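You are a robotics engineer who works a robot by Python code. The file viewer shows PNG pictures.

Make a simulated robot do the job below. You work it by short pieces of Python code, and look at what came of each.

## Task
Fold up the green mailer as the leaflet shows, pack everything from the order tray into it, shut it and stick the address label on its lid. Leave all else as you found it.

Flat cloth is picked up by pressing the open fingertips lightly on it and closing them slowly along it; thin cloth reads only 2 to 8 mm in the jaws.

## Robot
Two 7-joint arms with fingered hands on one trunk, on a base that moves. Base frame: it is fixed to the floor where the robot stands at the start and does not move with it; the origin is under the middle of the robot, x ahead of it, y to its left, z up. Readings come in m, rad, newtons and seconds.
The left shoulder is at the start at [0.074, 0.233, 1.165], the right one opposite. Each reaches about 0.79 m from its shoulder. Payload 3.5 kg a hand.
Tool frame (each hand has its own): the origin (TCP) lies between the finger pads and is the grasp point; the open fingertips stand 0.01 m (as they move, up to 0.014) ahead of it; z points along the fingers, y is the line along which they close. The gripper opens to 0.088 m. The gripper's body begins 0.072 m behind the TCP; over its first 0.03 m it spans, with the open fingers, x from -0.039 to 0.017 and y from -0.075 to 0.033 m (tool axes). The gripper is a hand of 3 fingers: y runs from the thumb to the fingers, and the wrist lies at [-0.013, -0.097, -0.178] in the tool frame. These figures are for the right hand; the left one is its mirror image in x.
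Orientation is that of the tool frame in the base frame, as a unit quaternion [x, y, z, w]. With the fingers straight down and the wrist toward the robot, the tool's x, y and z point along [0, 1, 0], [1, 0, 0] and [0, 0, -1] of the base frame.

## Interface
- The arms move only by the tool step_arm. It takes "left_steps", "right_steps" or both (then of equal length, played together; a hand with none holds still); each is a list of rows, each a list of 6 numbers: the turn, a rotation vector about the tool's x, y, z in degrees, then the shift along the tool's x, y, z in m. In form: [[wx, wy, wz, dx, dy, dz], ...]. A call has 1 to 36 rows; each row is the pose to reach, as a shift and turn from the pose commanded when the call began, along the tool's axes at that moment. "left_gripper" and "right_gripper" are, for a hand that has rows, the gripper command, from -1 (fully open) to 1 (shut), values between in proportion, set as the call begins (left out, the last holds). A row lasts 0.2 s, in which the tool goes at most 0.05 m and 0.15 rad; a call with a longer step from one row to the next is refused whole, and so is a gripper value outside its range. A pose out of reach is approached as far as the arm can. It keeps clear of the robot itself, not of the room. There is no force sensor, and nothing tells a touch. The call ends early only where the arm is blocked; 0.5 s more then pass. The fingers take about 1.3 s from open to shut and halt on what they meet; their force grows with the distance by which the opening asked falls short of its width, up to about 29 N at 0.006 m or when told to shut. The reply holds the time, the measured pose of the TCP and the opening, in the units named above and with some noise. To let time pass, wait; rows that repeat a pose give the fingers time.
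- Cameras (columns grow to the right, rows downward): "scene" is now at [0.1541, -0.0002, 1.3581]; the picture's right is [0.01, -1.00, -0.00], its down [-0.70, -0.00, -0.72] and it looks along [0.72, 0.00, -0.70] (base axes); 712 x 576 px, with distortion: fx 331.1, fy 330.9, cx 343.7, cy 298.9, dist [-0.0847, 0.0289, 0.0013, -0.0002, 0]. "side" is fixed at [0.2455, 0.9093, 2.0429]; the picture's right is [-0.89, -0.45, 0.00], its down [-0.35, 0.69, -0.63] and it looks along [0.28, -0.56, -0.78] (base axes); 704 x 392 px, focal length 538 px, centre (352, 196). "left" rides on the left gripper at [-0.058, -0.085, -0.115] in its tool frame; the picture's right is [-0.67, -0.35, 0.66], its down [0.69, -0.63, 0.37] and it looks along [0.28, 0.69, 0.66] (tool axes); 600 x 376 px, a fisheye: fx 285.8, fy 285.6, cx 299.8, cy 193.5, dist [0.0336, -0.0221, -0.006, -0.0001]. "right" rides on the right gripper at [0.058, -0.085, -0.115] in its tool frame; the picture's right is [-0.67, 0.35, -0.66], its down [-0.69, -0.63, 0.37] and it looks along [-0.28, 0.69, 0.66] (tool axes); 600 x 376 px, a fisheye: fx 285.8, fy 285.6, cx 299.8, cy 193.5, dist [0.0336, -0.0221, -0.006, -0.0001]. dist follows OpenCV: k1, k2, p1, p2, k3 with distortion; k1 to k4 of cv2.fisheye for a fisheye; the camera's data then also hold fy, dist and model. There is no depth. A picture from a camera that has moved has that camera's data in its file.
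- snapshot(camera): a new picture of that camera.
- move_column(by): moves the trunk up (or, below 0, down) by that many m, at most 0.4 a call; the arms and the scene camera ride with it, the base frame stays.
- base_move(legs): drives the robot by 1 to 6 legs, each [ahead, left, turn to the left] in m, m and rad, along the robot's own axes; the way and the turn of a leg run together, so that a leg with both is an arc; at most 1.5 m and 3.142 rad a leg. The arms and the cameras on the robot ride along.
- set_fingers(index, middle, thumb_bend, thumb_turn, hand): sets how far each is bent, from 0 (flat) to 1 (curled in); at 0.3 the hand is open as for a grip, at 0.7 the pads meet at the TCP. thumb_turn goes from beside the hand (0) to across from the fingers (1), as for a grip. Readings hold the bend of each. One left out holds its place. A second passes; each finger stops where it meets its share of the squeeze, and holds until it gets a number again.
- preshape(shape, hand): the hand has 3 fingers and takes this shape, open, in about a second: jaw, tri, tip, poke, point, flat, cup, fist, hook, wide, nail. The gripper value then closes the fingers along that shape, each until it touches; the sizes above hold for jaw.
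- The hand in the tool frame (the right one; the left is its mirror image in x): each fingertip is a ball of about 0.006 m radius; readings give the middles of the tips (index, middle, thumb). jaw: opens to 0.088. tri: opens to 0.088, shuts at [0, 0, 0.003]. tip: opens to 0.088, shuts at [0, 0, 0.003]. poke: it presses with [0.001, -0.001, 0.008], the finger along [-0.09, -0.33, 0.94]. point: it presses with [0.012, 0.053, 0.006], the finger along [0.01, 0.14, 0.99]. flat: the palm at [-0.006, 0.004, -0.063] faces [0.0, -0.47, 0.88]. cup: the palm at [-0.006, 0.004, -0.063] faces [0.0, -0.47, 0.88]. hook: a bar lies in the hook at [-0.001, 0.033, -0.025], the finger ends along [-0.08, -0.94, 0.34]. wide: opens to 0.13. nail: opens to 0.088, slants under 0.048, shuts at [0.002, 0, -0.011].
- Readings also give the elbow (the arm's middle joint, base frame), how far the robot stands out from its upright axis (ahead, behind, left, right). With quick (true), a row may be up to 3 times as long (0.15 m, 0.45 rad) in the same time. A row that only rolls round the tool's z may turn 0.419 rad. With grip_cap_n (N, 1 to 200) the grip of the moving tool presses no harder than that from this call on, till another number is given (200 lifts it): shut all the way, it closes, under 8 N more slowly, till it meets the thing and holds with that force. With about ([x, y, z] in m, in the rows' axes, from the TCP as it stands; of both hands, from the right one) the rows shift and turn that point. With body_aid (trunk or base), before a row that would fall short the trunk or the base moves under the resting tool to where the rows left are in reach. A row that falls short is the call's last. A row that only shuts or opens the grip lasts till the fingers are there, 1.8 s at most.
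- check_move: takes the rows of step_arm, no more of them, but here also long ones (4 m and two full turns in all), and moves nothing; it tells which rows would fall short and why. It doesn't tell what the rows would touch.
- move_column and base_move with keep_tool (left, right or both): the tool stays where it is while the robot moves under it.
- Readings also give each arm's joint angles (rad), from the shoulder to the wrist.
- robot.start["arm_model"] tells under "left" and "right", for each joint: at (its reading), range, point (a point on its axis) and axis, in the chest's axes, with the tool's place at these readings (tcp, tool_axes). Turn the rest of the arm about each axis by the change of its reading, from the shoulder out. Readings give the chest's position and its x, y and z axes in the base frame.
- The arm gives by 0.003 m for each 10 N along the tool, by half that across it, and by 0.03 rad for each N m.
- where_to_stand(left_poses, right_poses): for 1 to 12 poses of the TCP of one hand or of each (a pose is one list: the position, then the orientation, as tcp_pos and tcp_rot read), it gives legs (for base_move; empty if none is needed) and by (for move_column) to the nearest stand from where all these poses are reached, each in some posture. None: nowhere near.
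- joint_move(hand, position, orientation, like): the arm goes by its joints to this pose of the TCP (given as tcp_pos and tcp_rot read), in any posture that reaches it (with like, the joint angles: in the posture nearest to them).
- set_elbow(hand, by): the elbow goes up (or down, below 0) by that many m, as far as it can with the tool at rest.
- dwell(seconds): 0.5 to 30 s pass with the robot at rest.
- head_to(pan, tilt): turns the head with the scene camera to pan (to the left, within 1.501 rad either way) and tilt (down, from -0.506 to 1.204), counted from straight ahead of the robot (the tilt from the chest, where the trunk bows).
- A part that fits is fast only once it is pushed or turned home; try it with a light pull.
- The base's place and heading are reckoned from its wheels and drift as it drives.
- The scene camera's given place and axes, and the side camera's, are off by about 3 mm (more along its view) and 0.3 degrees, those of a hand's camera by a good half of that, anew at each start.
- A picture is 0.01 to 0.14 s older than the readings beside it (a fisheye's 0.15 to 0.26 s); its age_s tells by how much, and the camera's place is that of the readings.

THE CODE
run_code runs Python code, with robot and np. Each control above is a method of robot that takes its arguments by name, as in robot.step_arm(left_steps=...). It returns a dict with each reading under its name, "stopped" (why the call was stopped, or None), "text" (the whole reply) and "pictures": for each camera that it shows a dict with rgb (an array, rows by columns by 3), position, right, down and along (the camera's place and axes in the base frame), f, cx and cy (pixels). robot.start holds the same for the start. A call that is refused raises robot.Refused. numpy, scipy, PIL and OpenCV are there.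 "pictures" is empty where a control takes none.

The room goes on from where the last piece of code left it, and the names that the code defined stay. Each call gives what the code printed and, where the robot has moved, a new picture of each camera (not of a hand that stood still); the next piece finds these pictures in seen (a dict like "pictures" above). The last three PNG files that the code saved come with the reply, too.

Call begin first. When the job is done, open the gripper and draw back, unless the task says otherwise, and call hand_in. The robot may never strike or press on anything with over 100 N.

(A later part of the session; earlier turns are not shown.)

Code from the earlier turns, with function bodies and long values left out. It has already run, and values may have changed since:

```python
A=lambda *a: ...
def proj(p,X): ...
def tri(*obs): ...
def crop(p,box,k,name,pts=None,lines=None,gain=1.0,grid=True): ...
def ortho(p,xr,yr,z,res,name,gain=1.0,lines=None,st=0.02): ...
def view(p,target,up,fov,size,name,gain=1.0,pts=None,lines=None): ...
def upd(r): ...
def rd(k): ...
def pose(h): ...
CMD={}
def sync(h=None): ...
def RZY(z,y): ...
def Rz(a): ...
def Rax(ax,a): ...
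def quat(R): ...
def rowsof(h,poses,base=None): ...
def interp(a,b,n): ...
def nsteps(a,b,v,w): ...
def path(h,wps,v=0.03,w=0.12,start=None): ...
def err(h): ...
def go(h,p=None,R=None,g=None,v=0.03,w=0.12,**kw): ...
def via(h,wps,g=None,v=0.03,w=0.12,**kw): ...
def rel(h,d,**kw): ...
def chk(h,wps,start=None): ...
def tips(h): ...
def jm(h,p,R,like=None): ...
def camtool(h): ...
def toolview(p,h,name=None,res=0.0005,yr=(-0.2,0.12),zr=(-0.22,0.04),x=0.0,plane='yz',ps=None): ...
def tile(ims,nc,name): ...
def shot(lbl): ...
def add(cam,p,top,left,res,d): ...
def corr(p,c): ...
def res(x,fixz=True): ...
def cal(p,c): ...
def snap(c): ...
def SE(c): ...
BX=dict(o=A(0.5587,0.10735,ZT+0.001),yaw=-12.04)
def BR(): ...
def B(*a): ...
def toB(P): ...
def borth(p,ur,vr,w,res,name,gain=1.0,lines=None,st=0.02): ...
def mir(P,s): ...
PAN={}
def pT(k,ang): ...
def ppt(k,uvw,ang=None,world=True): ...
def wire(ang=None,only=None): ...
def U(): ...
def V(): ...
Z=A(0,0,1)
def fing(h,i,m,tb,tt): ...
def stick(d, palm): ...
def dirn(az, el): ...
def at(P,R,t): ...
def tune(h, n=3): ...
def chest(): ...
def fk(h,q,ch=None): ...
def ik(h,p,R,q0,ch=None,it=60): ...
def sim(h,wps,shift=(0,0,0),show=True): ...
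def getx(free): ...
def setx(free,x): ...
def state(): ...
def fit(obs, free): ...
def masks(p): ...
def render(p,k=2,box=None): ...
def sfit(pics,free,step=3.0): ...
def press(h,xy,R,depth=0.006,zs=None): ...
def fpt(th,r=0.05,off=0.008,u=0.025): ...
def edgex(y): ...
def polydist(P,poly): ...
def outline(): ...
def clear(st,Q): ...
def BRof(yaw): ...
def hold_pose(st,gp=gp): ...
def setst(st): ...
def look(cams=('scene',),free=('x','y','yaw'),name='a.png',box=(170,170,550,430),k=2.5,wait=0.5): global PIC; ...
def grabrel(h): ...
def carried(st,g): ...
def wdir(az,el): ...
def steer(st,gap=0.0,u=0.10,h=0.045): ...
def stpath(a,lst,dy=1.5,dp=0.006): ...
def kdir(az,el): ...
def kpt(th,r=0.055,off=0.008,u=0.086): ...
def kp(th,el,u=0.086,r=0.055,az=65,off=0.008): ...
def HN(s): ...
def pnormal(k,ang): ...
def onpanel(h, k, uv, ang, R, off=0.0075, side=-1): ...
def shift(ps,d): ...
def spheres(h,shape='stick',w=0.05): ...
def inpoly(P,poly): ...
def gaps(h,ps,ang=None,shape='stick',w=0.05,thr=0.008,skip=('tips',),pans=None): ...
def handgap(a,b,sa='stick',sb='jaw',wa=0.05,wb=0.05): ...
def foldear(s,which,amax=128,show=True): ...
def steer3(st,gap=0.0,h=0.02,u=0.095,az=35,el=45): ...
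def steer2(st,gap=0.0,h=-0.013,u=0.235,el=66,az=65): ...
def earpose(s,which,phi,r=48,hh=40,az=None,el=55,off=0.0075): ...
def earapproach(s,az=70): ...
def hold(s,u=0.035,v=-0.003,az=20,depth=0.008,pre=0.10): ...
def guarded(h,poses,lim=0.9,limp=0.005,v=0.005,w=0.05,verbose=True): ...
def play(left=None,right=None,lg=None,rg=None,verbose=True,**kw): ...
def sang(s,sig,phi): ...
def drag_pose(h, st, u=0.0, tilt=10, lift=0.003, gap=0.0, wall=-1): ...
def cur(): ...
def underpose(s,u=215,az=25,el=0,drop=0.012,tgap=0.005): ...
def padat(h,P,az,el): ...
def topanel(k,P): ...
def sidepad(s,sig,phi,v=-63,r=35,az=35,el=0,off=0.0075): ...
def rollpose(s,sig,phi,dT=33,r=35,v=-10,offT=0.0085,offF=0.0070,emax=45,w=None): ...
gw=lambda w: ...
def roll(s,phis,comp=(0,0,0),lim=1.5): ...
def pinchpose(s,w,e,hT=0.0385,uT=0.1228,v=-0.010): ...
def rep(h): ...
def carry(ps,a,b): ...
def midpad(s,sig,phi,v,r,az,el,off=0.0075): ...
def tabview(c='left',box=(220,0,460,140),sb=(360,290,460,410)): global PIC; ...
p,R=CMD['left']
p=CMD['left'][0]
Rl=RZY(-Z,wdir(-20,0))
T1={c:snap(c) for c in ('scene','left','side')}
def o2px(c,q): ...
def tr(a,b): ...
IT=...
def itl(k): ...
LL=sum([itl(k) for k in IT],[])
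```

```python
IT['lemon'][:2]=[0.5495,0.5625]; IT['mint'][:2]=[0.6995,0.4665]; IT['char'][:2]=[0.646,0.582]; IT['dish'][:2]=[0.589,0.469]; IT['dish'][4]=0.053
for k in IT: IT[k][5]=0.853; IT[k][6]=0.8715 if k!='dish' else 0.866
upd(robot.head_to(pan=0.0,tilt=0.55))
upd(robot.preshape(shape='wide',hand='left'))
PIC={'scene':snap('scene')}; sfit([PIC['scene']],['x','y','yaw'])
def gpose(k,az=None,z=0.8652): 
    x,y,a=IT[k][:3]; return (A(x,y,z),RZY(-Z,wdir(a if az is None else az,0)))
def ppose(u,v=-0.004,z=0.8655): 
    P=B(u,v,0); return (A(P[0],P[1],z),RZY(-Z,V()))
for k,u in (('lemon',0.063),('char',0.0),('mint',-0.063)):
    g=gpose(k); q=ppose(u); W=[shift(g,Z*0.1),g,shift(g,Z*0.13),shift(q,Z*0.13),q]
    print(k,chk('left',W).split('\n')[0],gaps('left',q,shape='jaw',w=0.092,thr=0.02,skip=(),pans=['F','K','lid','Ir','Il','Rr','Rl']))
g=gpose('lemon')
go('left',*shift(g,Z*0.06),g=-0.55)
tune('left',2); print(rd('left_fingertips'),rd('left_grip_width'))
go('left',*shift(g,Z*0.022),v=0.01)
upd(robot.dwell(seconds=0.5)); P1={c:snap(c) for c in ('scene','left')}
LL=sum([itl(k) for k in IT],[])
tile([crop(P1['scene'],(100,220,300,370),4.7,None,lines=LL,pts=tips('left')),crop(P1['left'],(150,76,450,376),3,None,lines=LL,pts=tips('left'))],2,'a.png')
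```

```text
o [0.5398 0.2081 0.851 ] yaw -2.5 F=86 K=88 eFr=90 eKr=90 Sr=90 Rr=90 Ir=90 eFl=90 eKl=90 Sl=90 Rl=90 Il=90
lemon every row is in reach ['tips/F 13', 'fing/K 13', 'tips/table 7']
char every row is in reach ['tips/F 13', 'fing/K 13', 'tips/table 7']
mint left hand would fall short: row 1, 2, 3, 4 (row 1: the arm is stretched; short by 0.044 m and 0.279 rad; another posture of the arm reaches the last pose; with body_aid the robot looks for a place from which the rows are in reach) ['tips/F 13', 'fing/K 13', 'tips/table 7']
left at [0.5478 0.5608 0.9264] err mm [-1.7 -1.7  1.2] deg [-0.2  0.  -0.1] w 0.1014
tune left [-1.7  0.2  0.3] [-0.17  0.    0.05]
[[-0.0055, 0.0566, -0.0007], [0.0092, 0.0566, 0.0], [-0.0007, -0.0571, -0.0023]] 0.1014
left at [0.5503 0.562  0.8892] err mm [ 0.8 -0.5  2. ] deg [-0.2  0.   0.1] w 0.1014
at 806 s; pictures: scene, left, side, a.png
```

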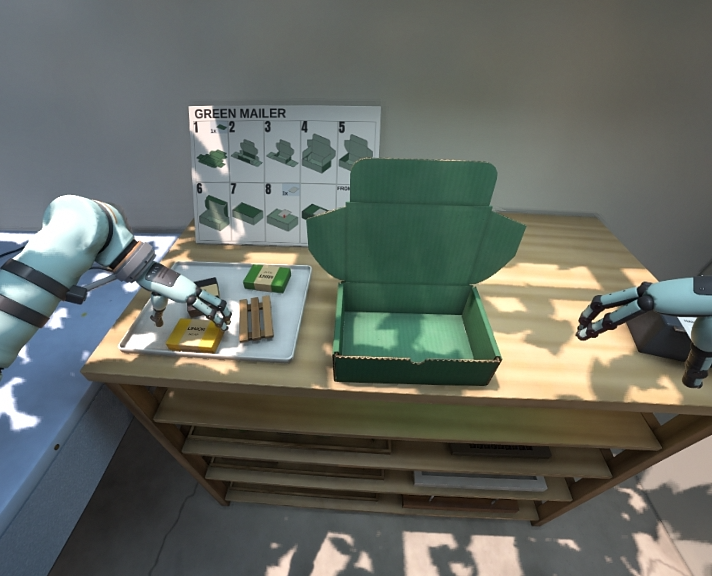

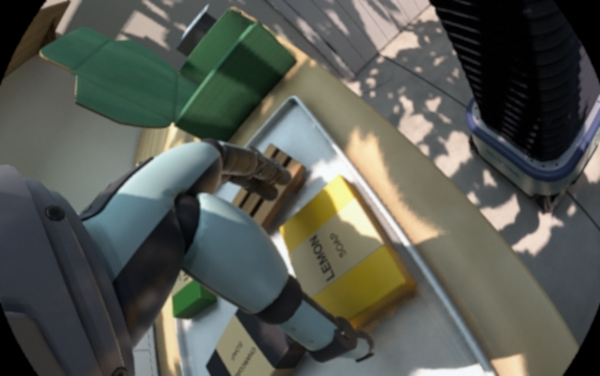

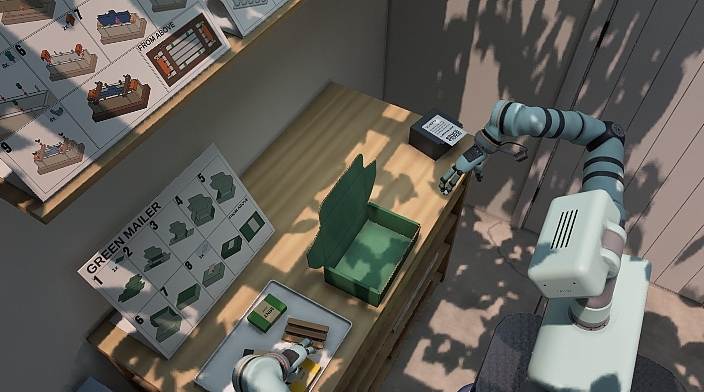

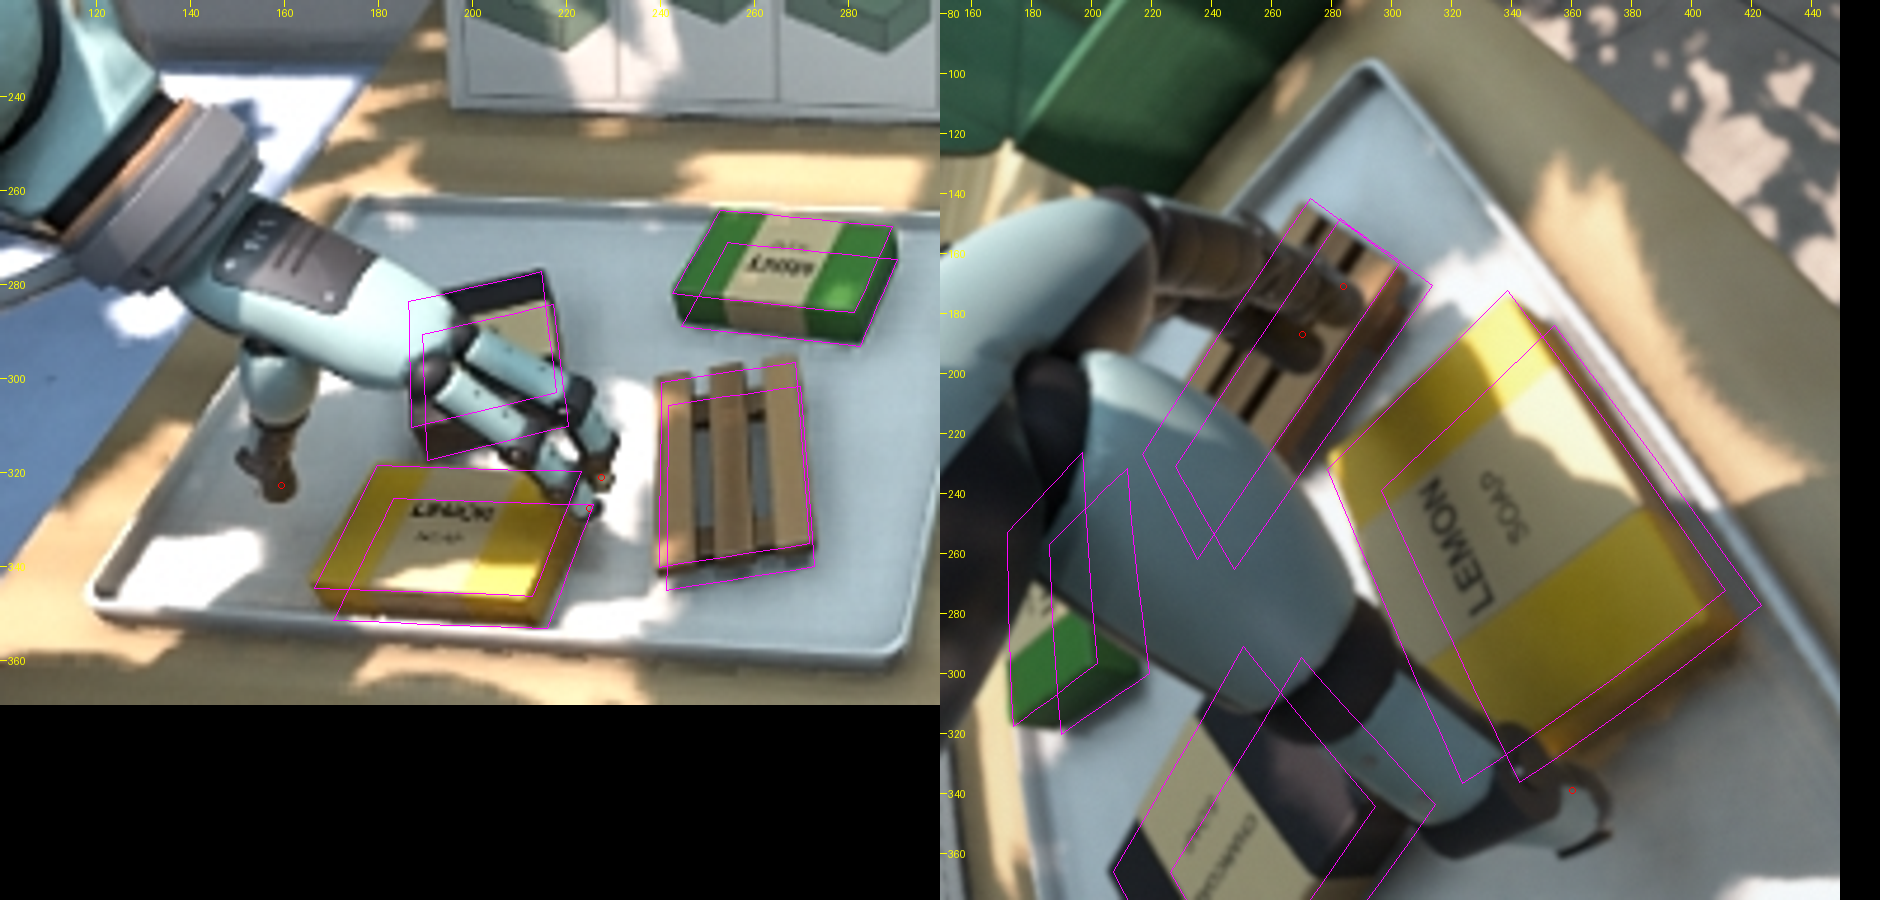

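```python
g=gpose('lemon',z=0.8635)
go('left',*g,v=0.006)
play(left=[CMD['left']]*4,lg=1,grip_cap_n=15); print(rd('left_fingertips'),rd('left_bend'))
go('left',*shift(g,Z*0.02),v=0.006)
go('left',*shift(g,Z*0.06),v=0.015)
upd(robot.dwell(seconds=0.5)); P1={c:snap(c) for c in ('scene','left')}
tile([crop(P1['scene'],(100,220,300,370),4.7,None,pts=tips('left')),crop(P1['left'],(150,76,450,376),3,None,pts=tips('left'))],2,'a.png')
```

```text
left at [0.5505 0.5624 0.8643] err mm [ 1.  -0.1  0.8] deg [-0.1  0.1  0.1] w 0.1014
left at [0.5502 0.5631 0.8643] err mm [0.7 0.6 0.8] deg [-0.1  0.   0.1] w 0.0779
[[-0.0053, 0.0453, 0.0038], [0.0105, 0.0431, 0.0043], [-0.0001, -0.0476, 0.0013]] [0.34, 0.36, 0.34, 0.97]
left at [0.5505 0.5629 0.8834] err mm [ 1.   0.4 -0.1] deg [-0.2  0.   0.1] w 0.0802
left at [0.5532 0.5634 0.9234] err mm [ 3.7  0.9 -0.1] deg [-0.1  0.   0.1] w 0.0802
at 812 s; pictures: scene, left, side, a.png
```

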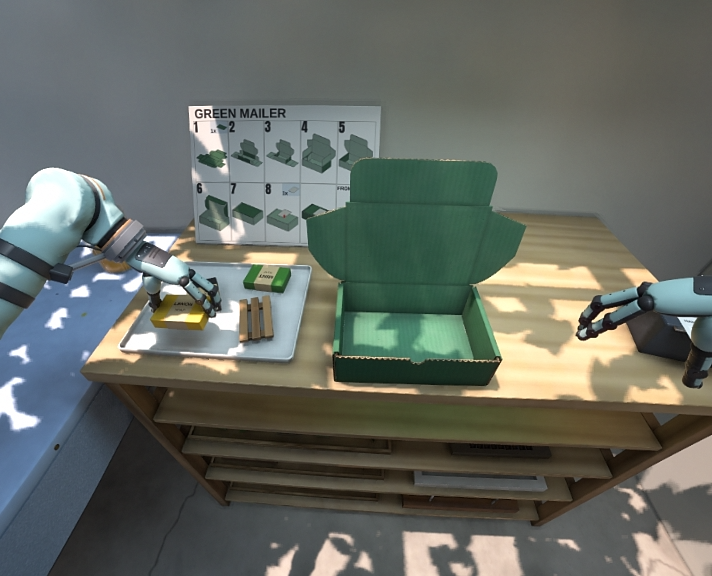

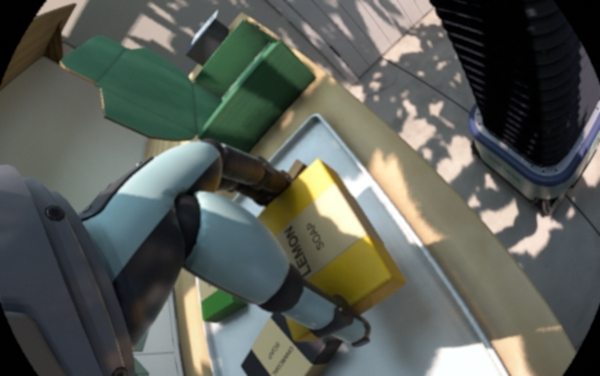

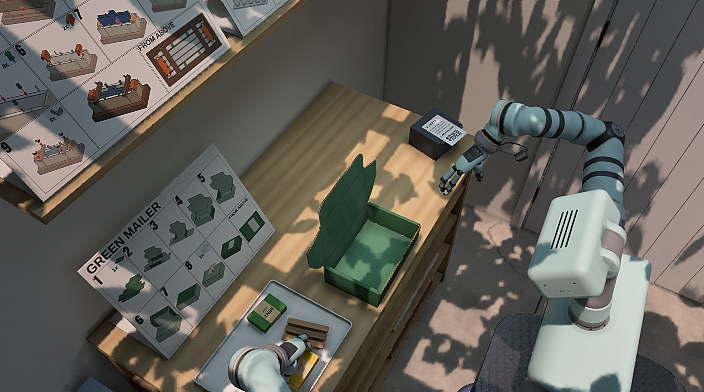

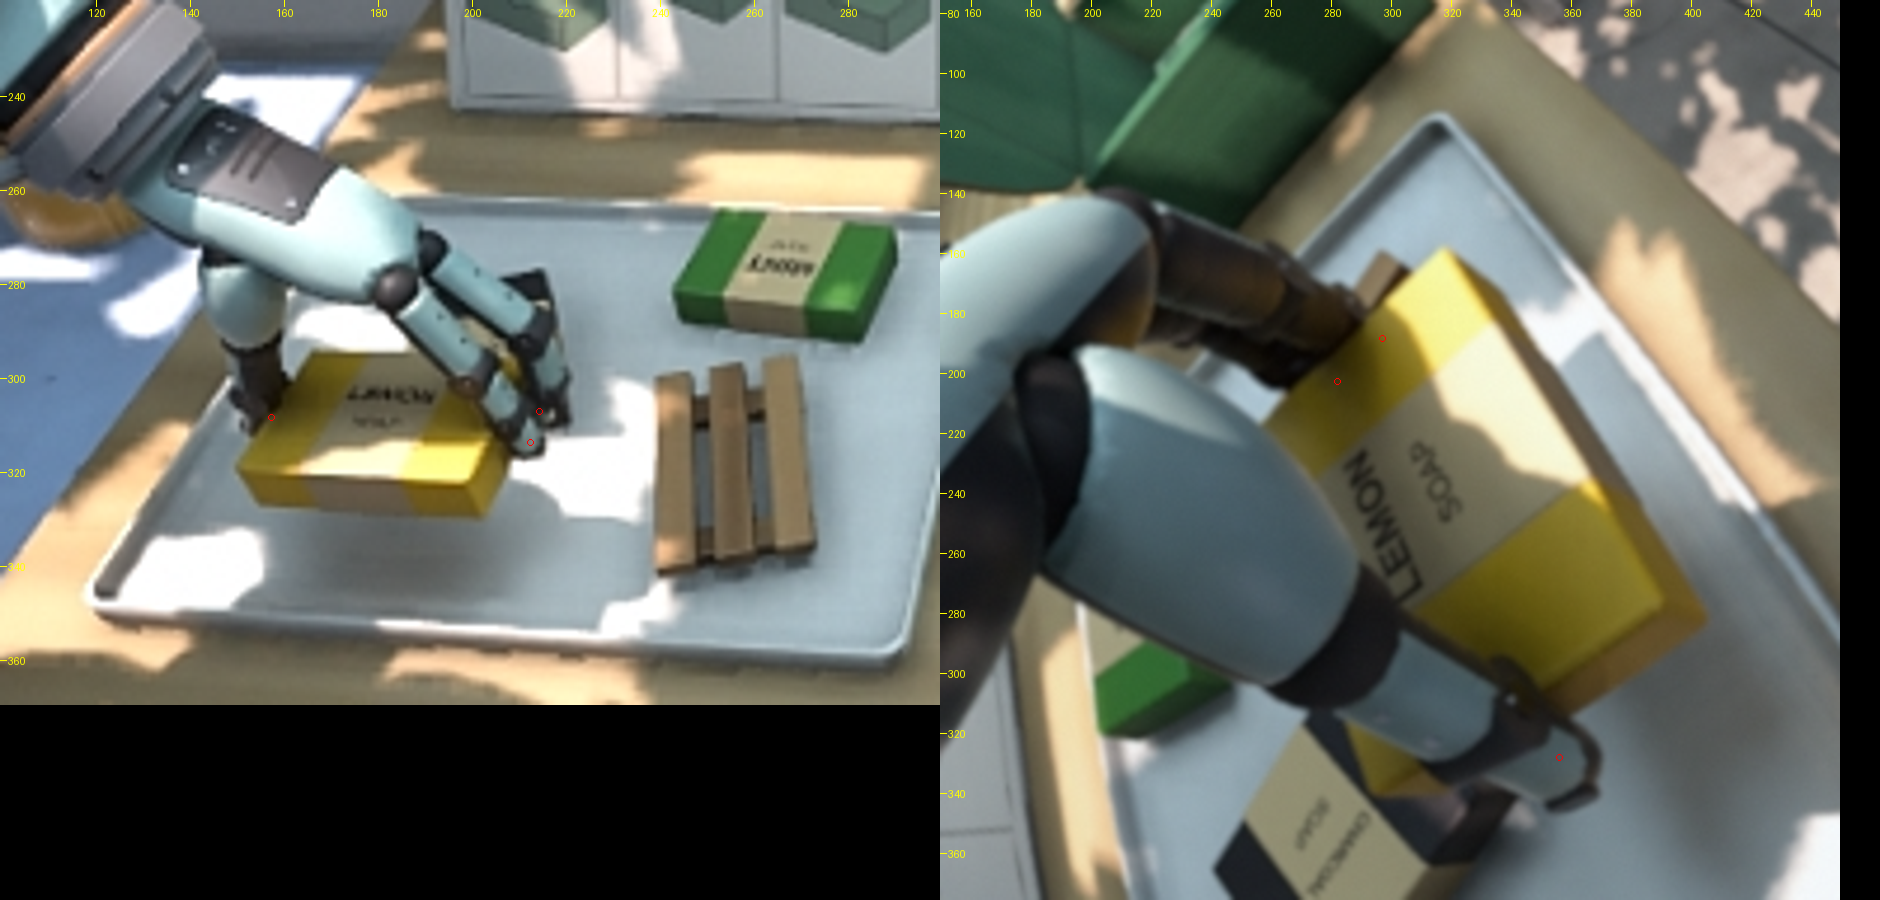

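```python
def place(u,v=-0.004,z=0.8640,wopen=0.094,wide=True):
    q=ppose(u,v,z); p,R=CMD['left']
    W=[(A(p[0],p[1],max(p[2],0.96)),R),(A(0.525,max(min(p[1],0.5),0.44),0.985),q[1]),(A(q[0][0],q[0][1],0.975),q[1])]
    print(chk('left',W+[q]).split('\n')[0])
    if not via('left',W,v=0.03,w=0.13): return
    go('left',*shift(q,Z*0.02),v=0.015,verbose=False)
    e=err('left')[0]; e[2]=0
    go('left',*shift(q,-e*0.7),v=0.005)
    play(left=[CMD['left']]*3,lg=1-2*wopen/(0.13 if wide else 0.088))
    go('left',*shift(q,Z*0.03),v=0.008,verbose=False)
    go('left',A(q[0][0]-0.005,q[0][1],0.975),v=0.02)
place(0.063)
look(cams=('scene','left'),free=('x','y','yaw'),box=(300,230,530,400),k=4)
```

```text
every row is in reach
left at [0.5333 0.1439 0.9737] err mm [ 0.2 -1.5 -1.3] deg [ 0.   0.  -0.1] w 0.0808
left at [0.5322 0.1455 0.8647] err mm [-0.3  0.4  0.7] deg [ 0.1 -0.1 -0.1] w 0.0814
left at [0.5318 0.1443 0.8627] err mm [-0.7 -0.8 -1.3] deg [ 0.1 -0.1 -0.1] w 0.0947
left at [0.5299 0.146  0.9741] err mm [ 1.8  0.6 -0.9] deg [ 0.1 -0.1 -0.1] w 0.0947
o [0.5403 0.2083 0.851 ] yaw -2.4 F=86 K=88 eFr=90 eKr=90 Sr=90 Rr=90 Ir=90 eFl=90 eKl=90 Sl=90 Rl=90 Il=90
at 827 s; pictures: scene, left, side, a.png
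```

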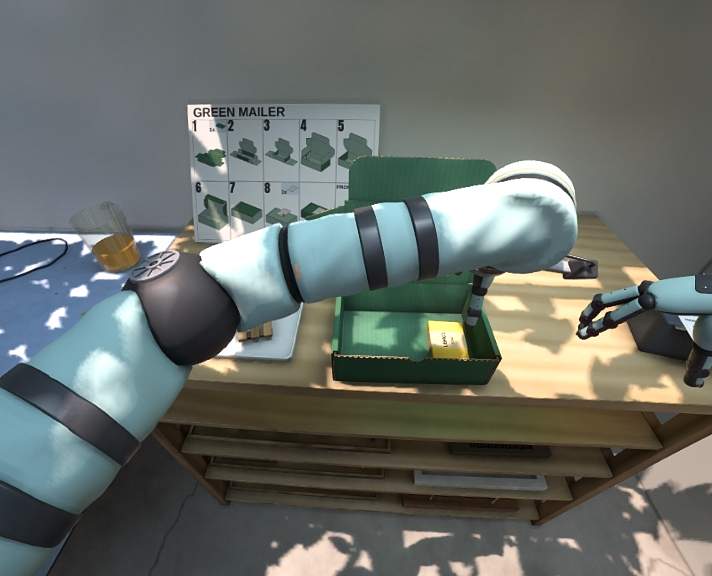

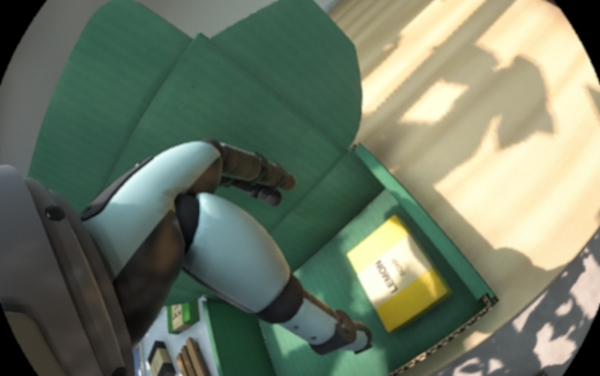

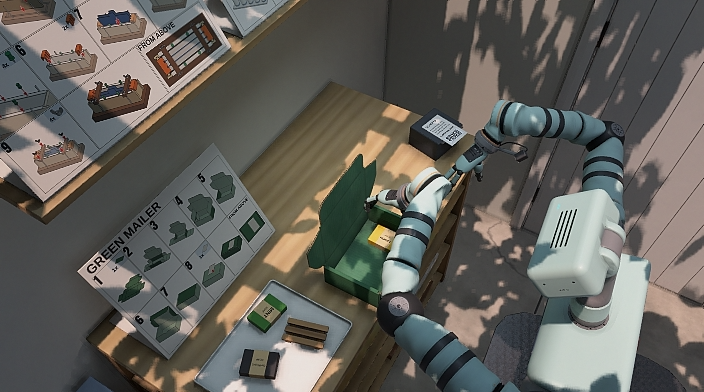

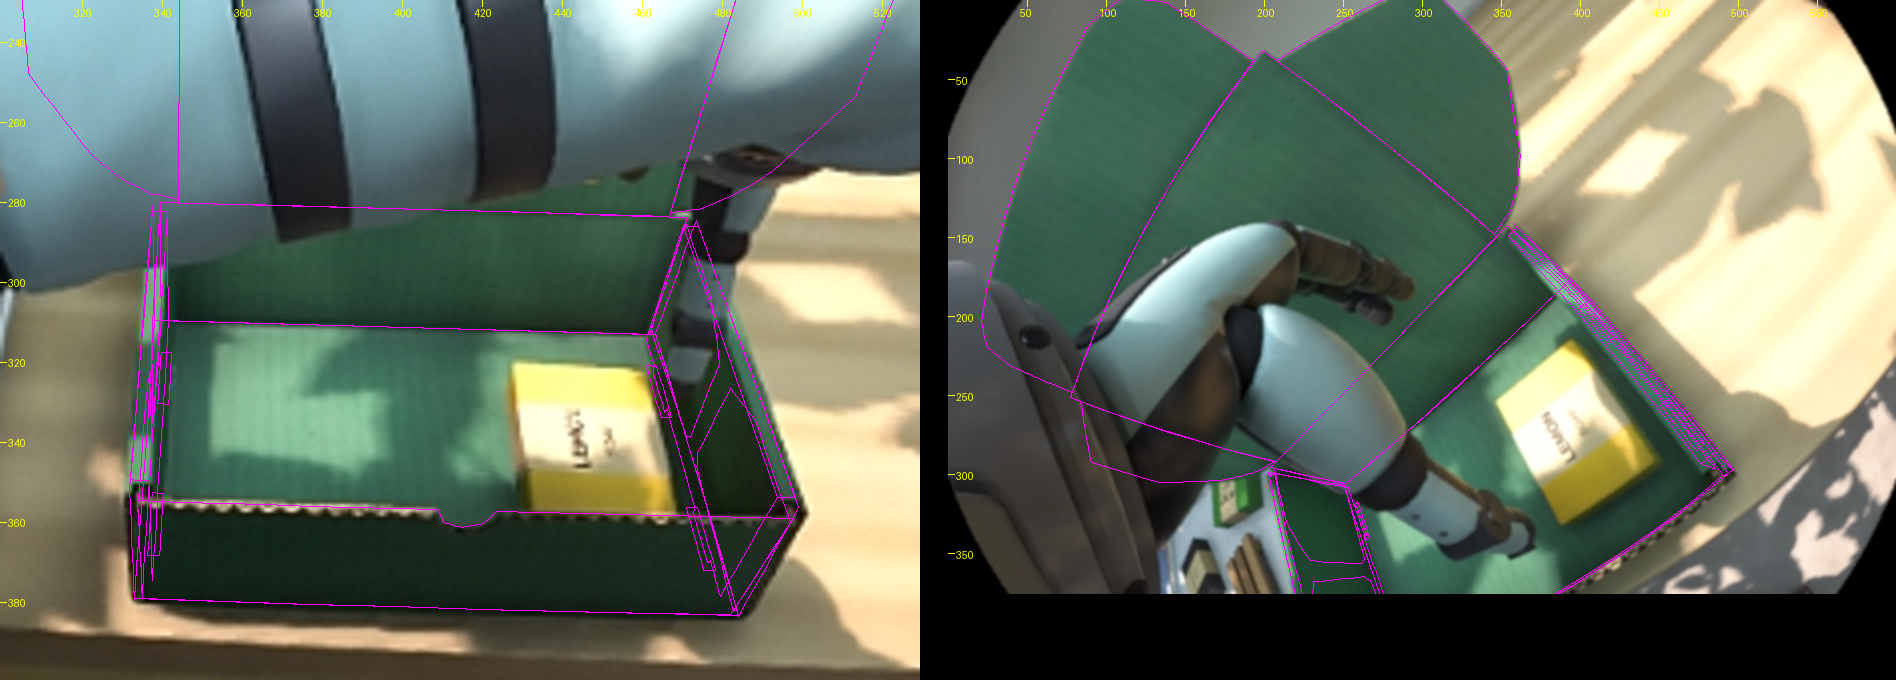

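```python
im1=borth(PIC['left'],(-0.125,0.125),(-0.085,0.085),0.0195,0.0003,None)
def pick(k,az=None,z=0.8635,wopen=0.101,wide=True,lift=0.06):
    g=gpose(k,az,z); p,R=CMD['left']
    W=[(A(0.515,0.45,0.985),R),shift(g,Z*0.10)]
    t=chk('left',W+[g]).split('\n')[0]; print(t)
    if 'every' not in t: return False
    via('left',W,g=1-2*wopen/(0.13 if wide else 0.088),v=0.035,w=0.13,verbose=False)
    go('left',*shift(g,Z*0.022),v=0.015,verbose=False); e=err('left')[0]; e[2]=0
    go('left',*shift(g,-0.7*e),v=0.006)
    play(left=[CMD['left']]*4,lg=1,grip_cap_n=15); print(rd('left_fingertips'))
    go('left',*shift(g,Z*0.02),v=0.006,verbose=False)
    go('left',*shift(g,Z*lift),v=0.015); return True
pick('char')
upd(robot.dwell(seconds=0.5)); P1={c:snap(c) for c in ('scene','left')}
tile([im1,crop(P1['left'],(150,76,450,376),2.4,None,pts=tips('left'))],2,'a.png')
```

```text
every row is in reach
left at [0.6472 0.5811 0.8633] err mm [ 1.6 -1.1 -0.2] deg [-0.1 -0.1 -0.5] w 0.1011
left at [0.6467 0.5823 0.8648] err mm [1.1 0.1 1.3] deg [-0.1 -0.1 -0.5] w 0.0768
[[-0.0047, 0.0465, 0.0037], [0.0091, 0.0408, 0.0029], [0.0001, -0.0504, 0.0012]]
left at [0.6469 0.5825 0.9233] err mm [ 0.9  0.5 -0.2] deg [-0.1 -0.1 -0.5] w 0.0767
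at 838 s; pictures: scene, left, side, a.png
```

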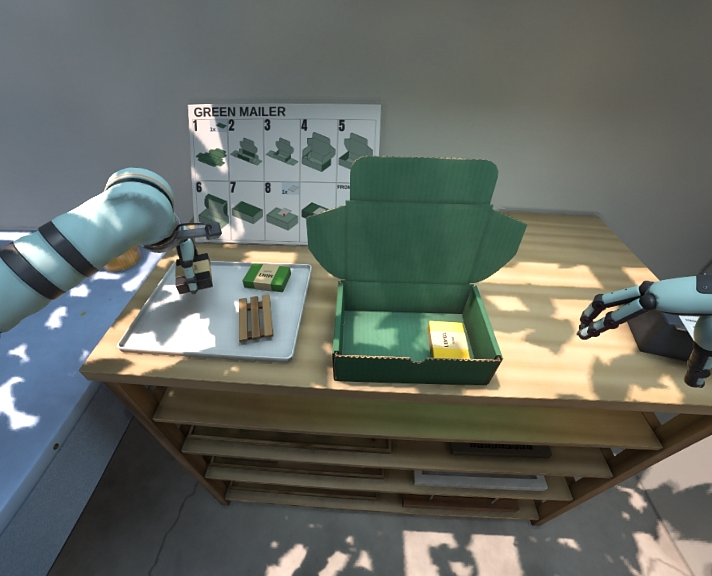

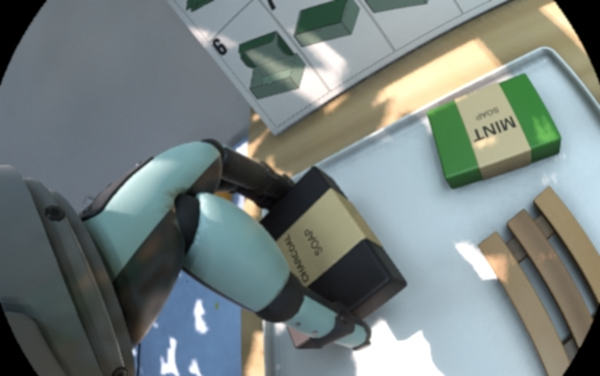

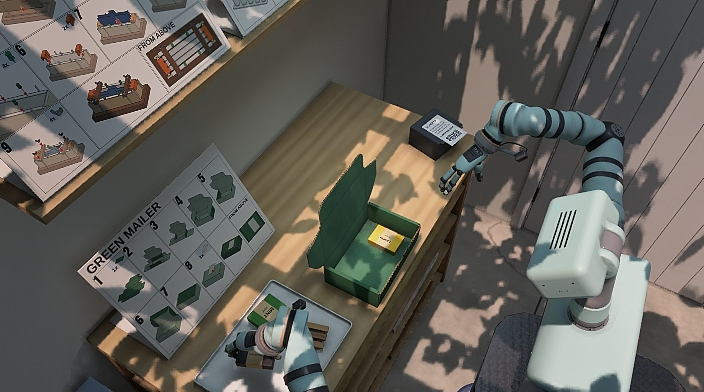

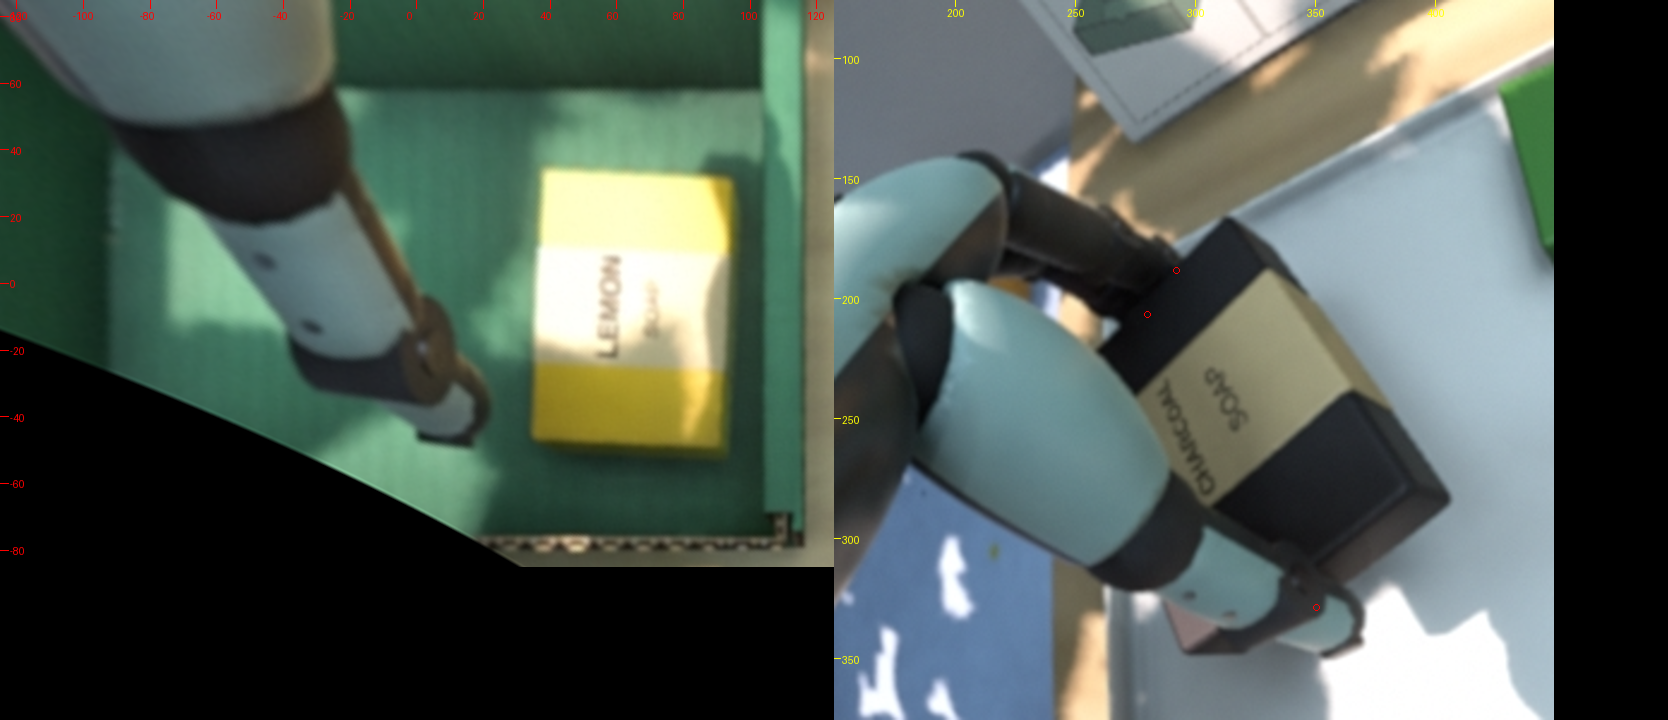

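```python
place(0.001,v=-0.002)
look(cams=('scene','left'),free=('x','y','yaw'),box=(300,230,530,400),k=4)
p,R=CMD['left']
for t in (10,15,20,25,30):
    g=gpose('mint'); R2=g[1]@Rax([0,1,0],t)
    if R2[0,2]<0: R2=g[1]@Rax([0,1,0],-t)
    g=(g[0],R2)
    print(t,chk('left',[(A(0.515,0.45,0.985),R),(A(0.60,0.50,0.97),R2),shift(g,Z*0.06),g]).split('\n')[0])
```

```text
every row is in reach
left at [0.5395 0.2055 0.9738] err mm [ 1.3 -1.9 -1.2] deg [ 0.   0.2 -0.4] w 0.0773
left at [0.5388 0.2078 0.8647] err mm [1.2 0.4 0.7] deg [ 0.   0.2 -0.4] w 0.084
left at [0.539  0.2062 0.8625] err mm [ 1.4 -1.2 -1.5] deg [ 0.   0.2 -0.4] w 0.1024
left at [0.5342 0.2066 0.9744] err mm [ 1.  -0.8 -0.6] deg [ 0.   0.2 -0.4] w 0.0938
o [0.5398 0.2091 0.851 ] yaw -2.4 F=86 K=88 eFr=90 eKr=90 Sr=90 Rr=90 Ir=90 eFl=90 eKl=90 Sl=90 Rl=90 Il=90
10 left hand would fall short: row 3, 4 (row 3: the arm is stretched; short by 0.019 m and 0.0 rad; the last pose is in reach with the trunk moved by -0.15 m; with body_aid the robot looks for a place from which the rows are in reach)
15 left hand would fall short: row 4 (row 4: the arm is stretched; short by 0.02 m and 0.0 rad; the last pose is in reach with the trunk moved by -0.1 m; with body_aid the robot looks for a place from which the rows are in reach)
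20 every row is in reach
25 every row is in reach
30 every row is in reach
at 851 s; pictures: scene, left, side, a.png
```

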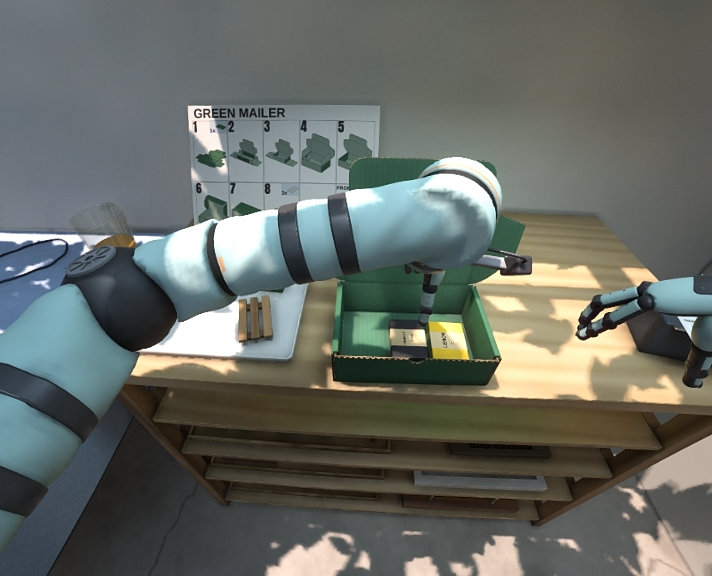

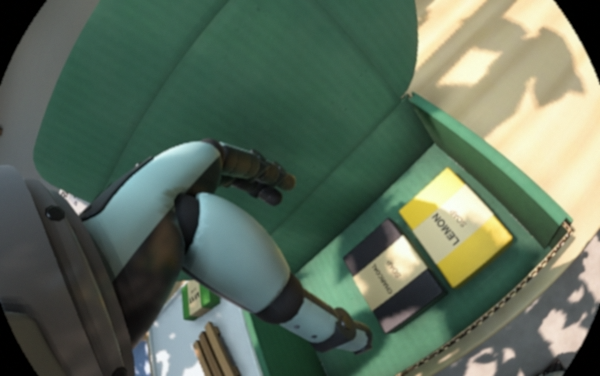

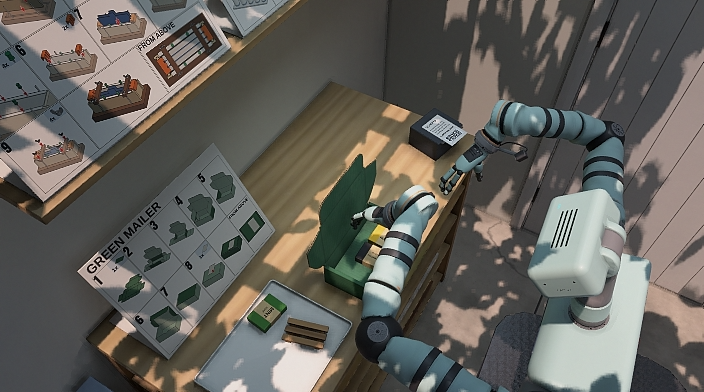

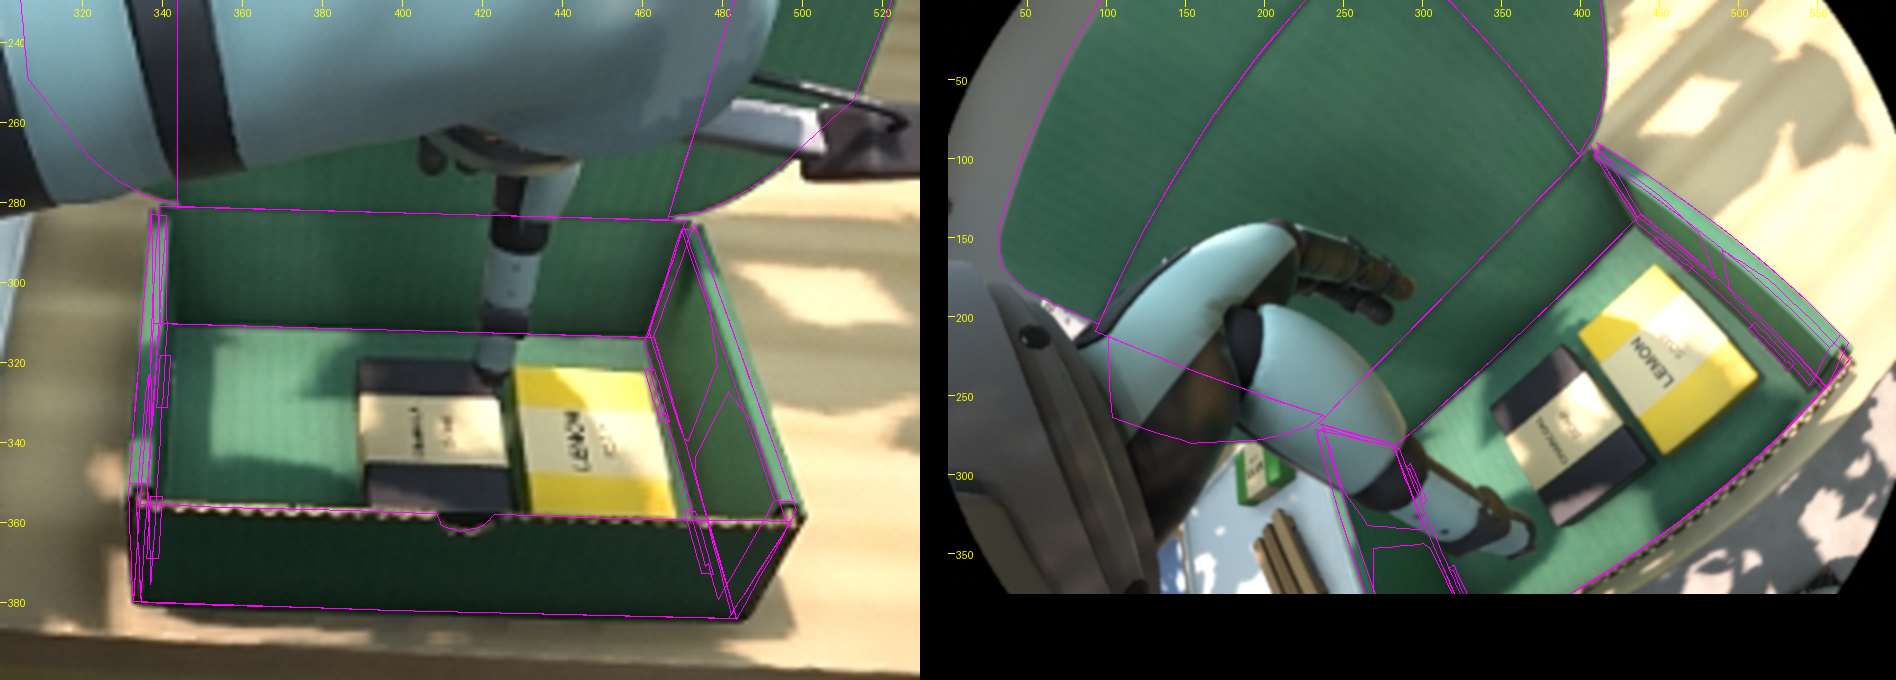

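```python
g=gpose('mint',z=0.8652); R2=g[1]@Rax([0,1,0],21)
if R2[0,2]<0: R2=g[1]@Rax([0,1,0],-21)
g=(g[0],R2); p,R=CMD['left']
W=[(A(0.515,0.45,0.985),R),(A(0.58,0.51,0.97),R2),shift(g,Z*0.06),shift(g,Z*0.022)]
for ps in path('left',W+[g],v=0.03):
    gg=gaps('left',ps,shape='jaw',w=0.1,thr=0.018,skip=(),pans=['Wl','lid','T','Sl'])
    if gg: print(gg)
via('left',W,g=-0.55,v=0.03,w=0.12); e=err('left')[0]; e[2]=0
upd(robot.dwell(seconds=0.5)); P1={c:snap(c) for c in ('scene','left')}
tile([crop(P1['scene'],(170,220,370,370),4.7,None,pts=tips('left'),lines=itl('mint')),crop(P1['left'],(150,76,450,376),3,None,pts=tips('left'),lines=itl('mint'))],2,'a.png')
```

```text
['tips/tray 11']
['tips/tray -6']
['thumb/tray -7', 'tips/table 5']
left at [0.7013 0.4672 0.8875] err mm [1.8 0.7 0.3] deg [ 0.3 -0.1 -0.2] w 0.1013
at 858 s; pictures: scene, left, side, a.png
```

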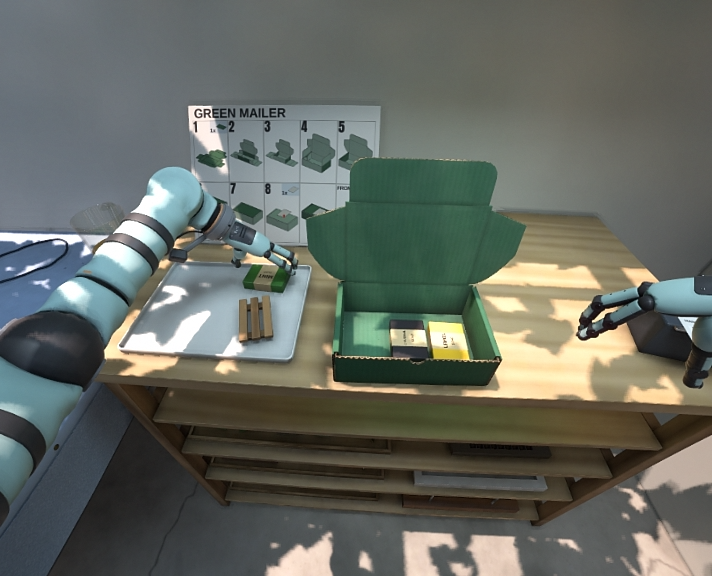

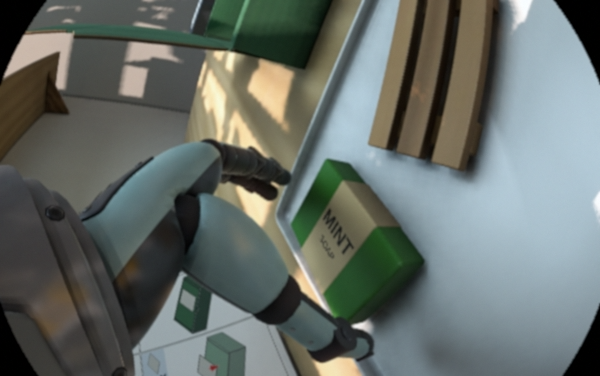

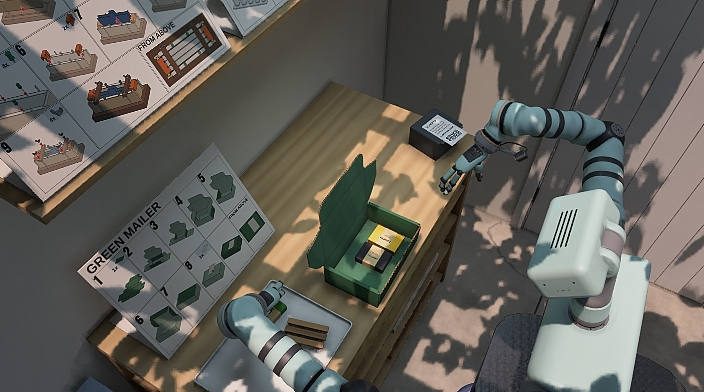

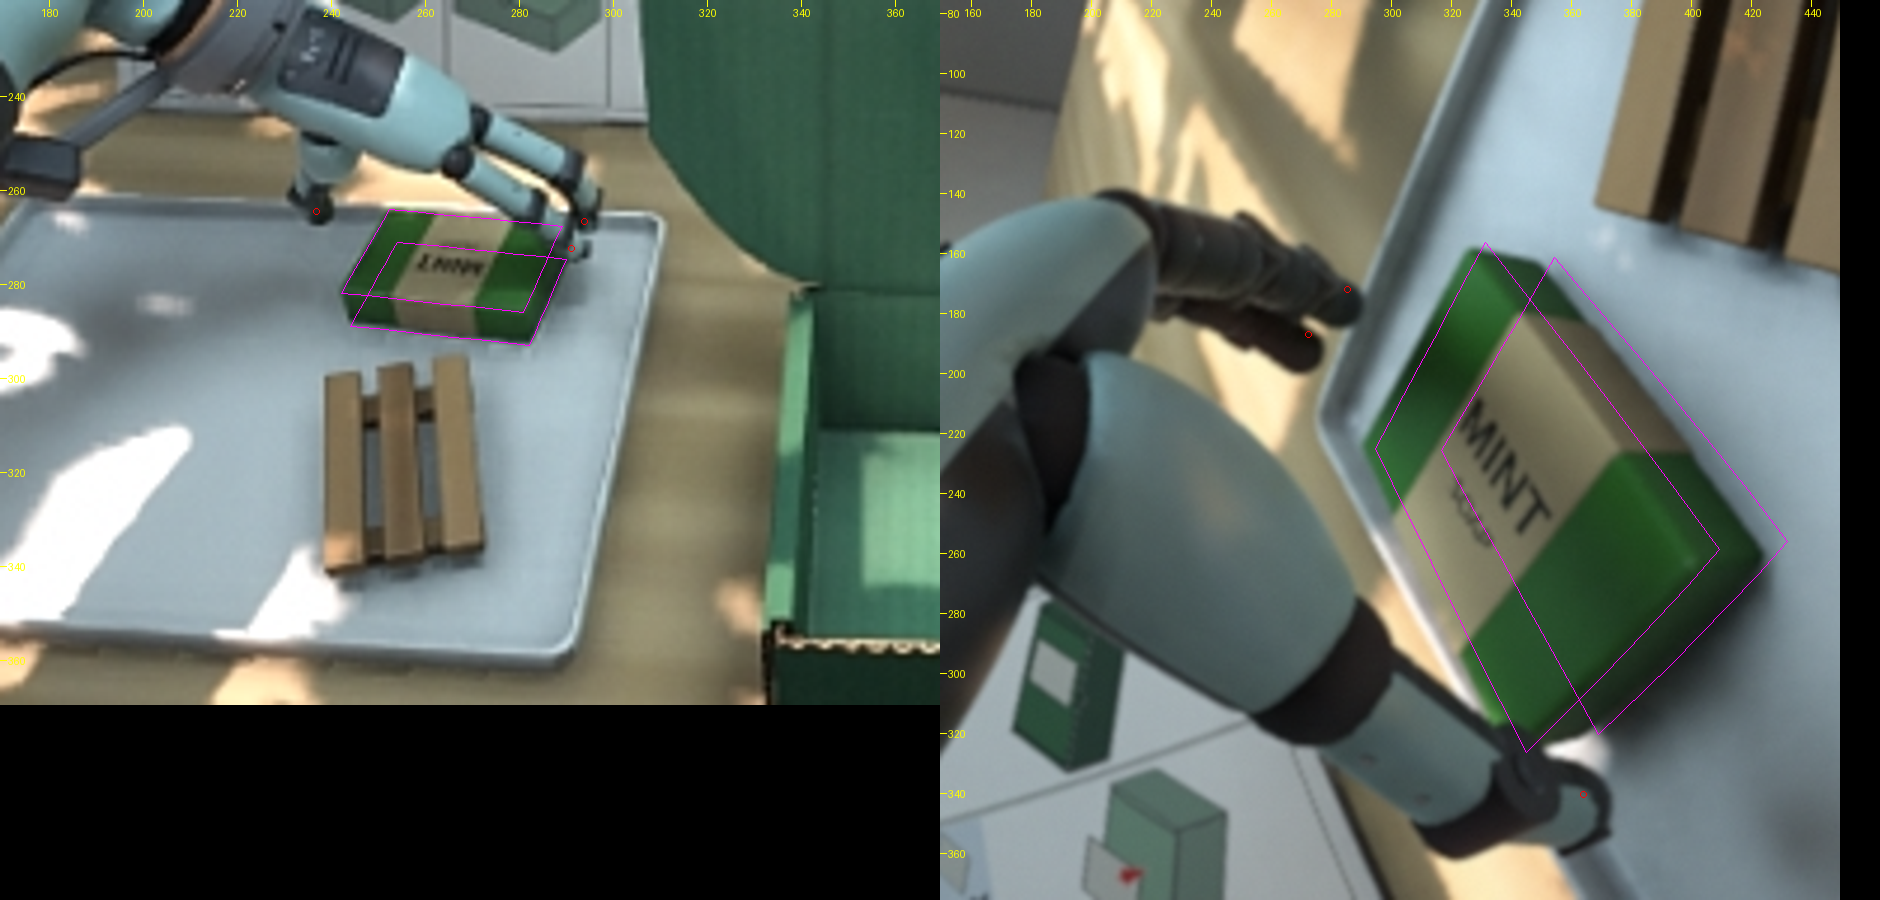

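```python
g=shift(g,(-0.001,-0.0005,0))
go('left',*g,v=0.006)
play(left=[CMD['left']]*4,lg=1,grip_cap_n=15); print(rd('left_fingertips'))
go('left',*shift(g,Z*0.02),v=0.006,verbose=False)
go('left',*shift(g,Z*0.06+A(-0.02,0.01,0)),v=0.015)
Rq=Rz(BX['yaw']+99)@R2; P=B(-0.0635,-0.002,0); q=(A(P[0],P[1],0.8655),Rq)
W=[(A(0.58,0.51,0.97),R2),(A(0.525,0.46,0.985),Rq),(A(P[0],P[1],0.975),Rq)]
for ps in path('left',W+[q],v=0.03):
    gg=gaps('left',ps,shape='jaw',w=0.09,thr=0.014,skip=(),pans=[k for k in PAN if k!='base'])
    if gg: print(gg)
print(chk('left',W+[q]).split('\n')[0])
```

```text
left at [0.6989 0.4672 0.8656] err mm [0.4 1.2 0.4] deg [ 0.3  0.  -0.2] w 0.1013
left at [0.6987 0.4656 0.8658] err mm [ 0.2 -0.4  0.6] deg [ 0.3  0.  -0.2] w 0.0761
[[-0.0046, 0.0442, 0.0033], [0.0098, 0.0427, 0.0035], [-0.0007, -0.0469, 0.0021]]
left at [0.6777 0.476  0.9254] err mm [-0.8 -0.   0.2] deg [ 0.3 -0.2 -0.2] w 0.0762
['fing/K 13']
['cam/F 14', 'fing/K 12', 'tips/table 5']
every row is in reach
at 865 s; pictures: scene, left, side
```

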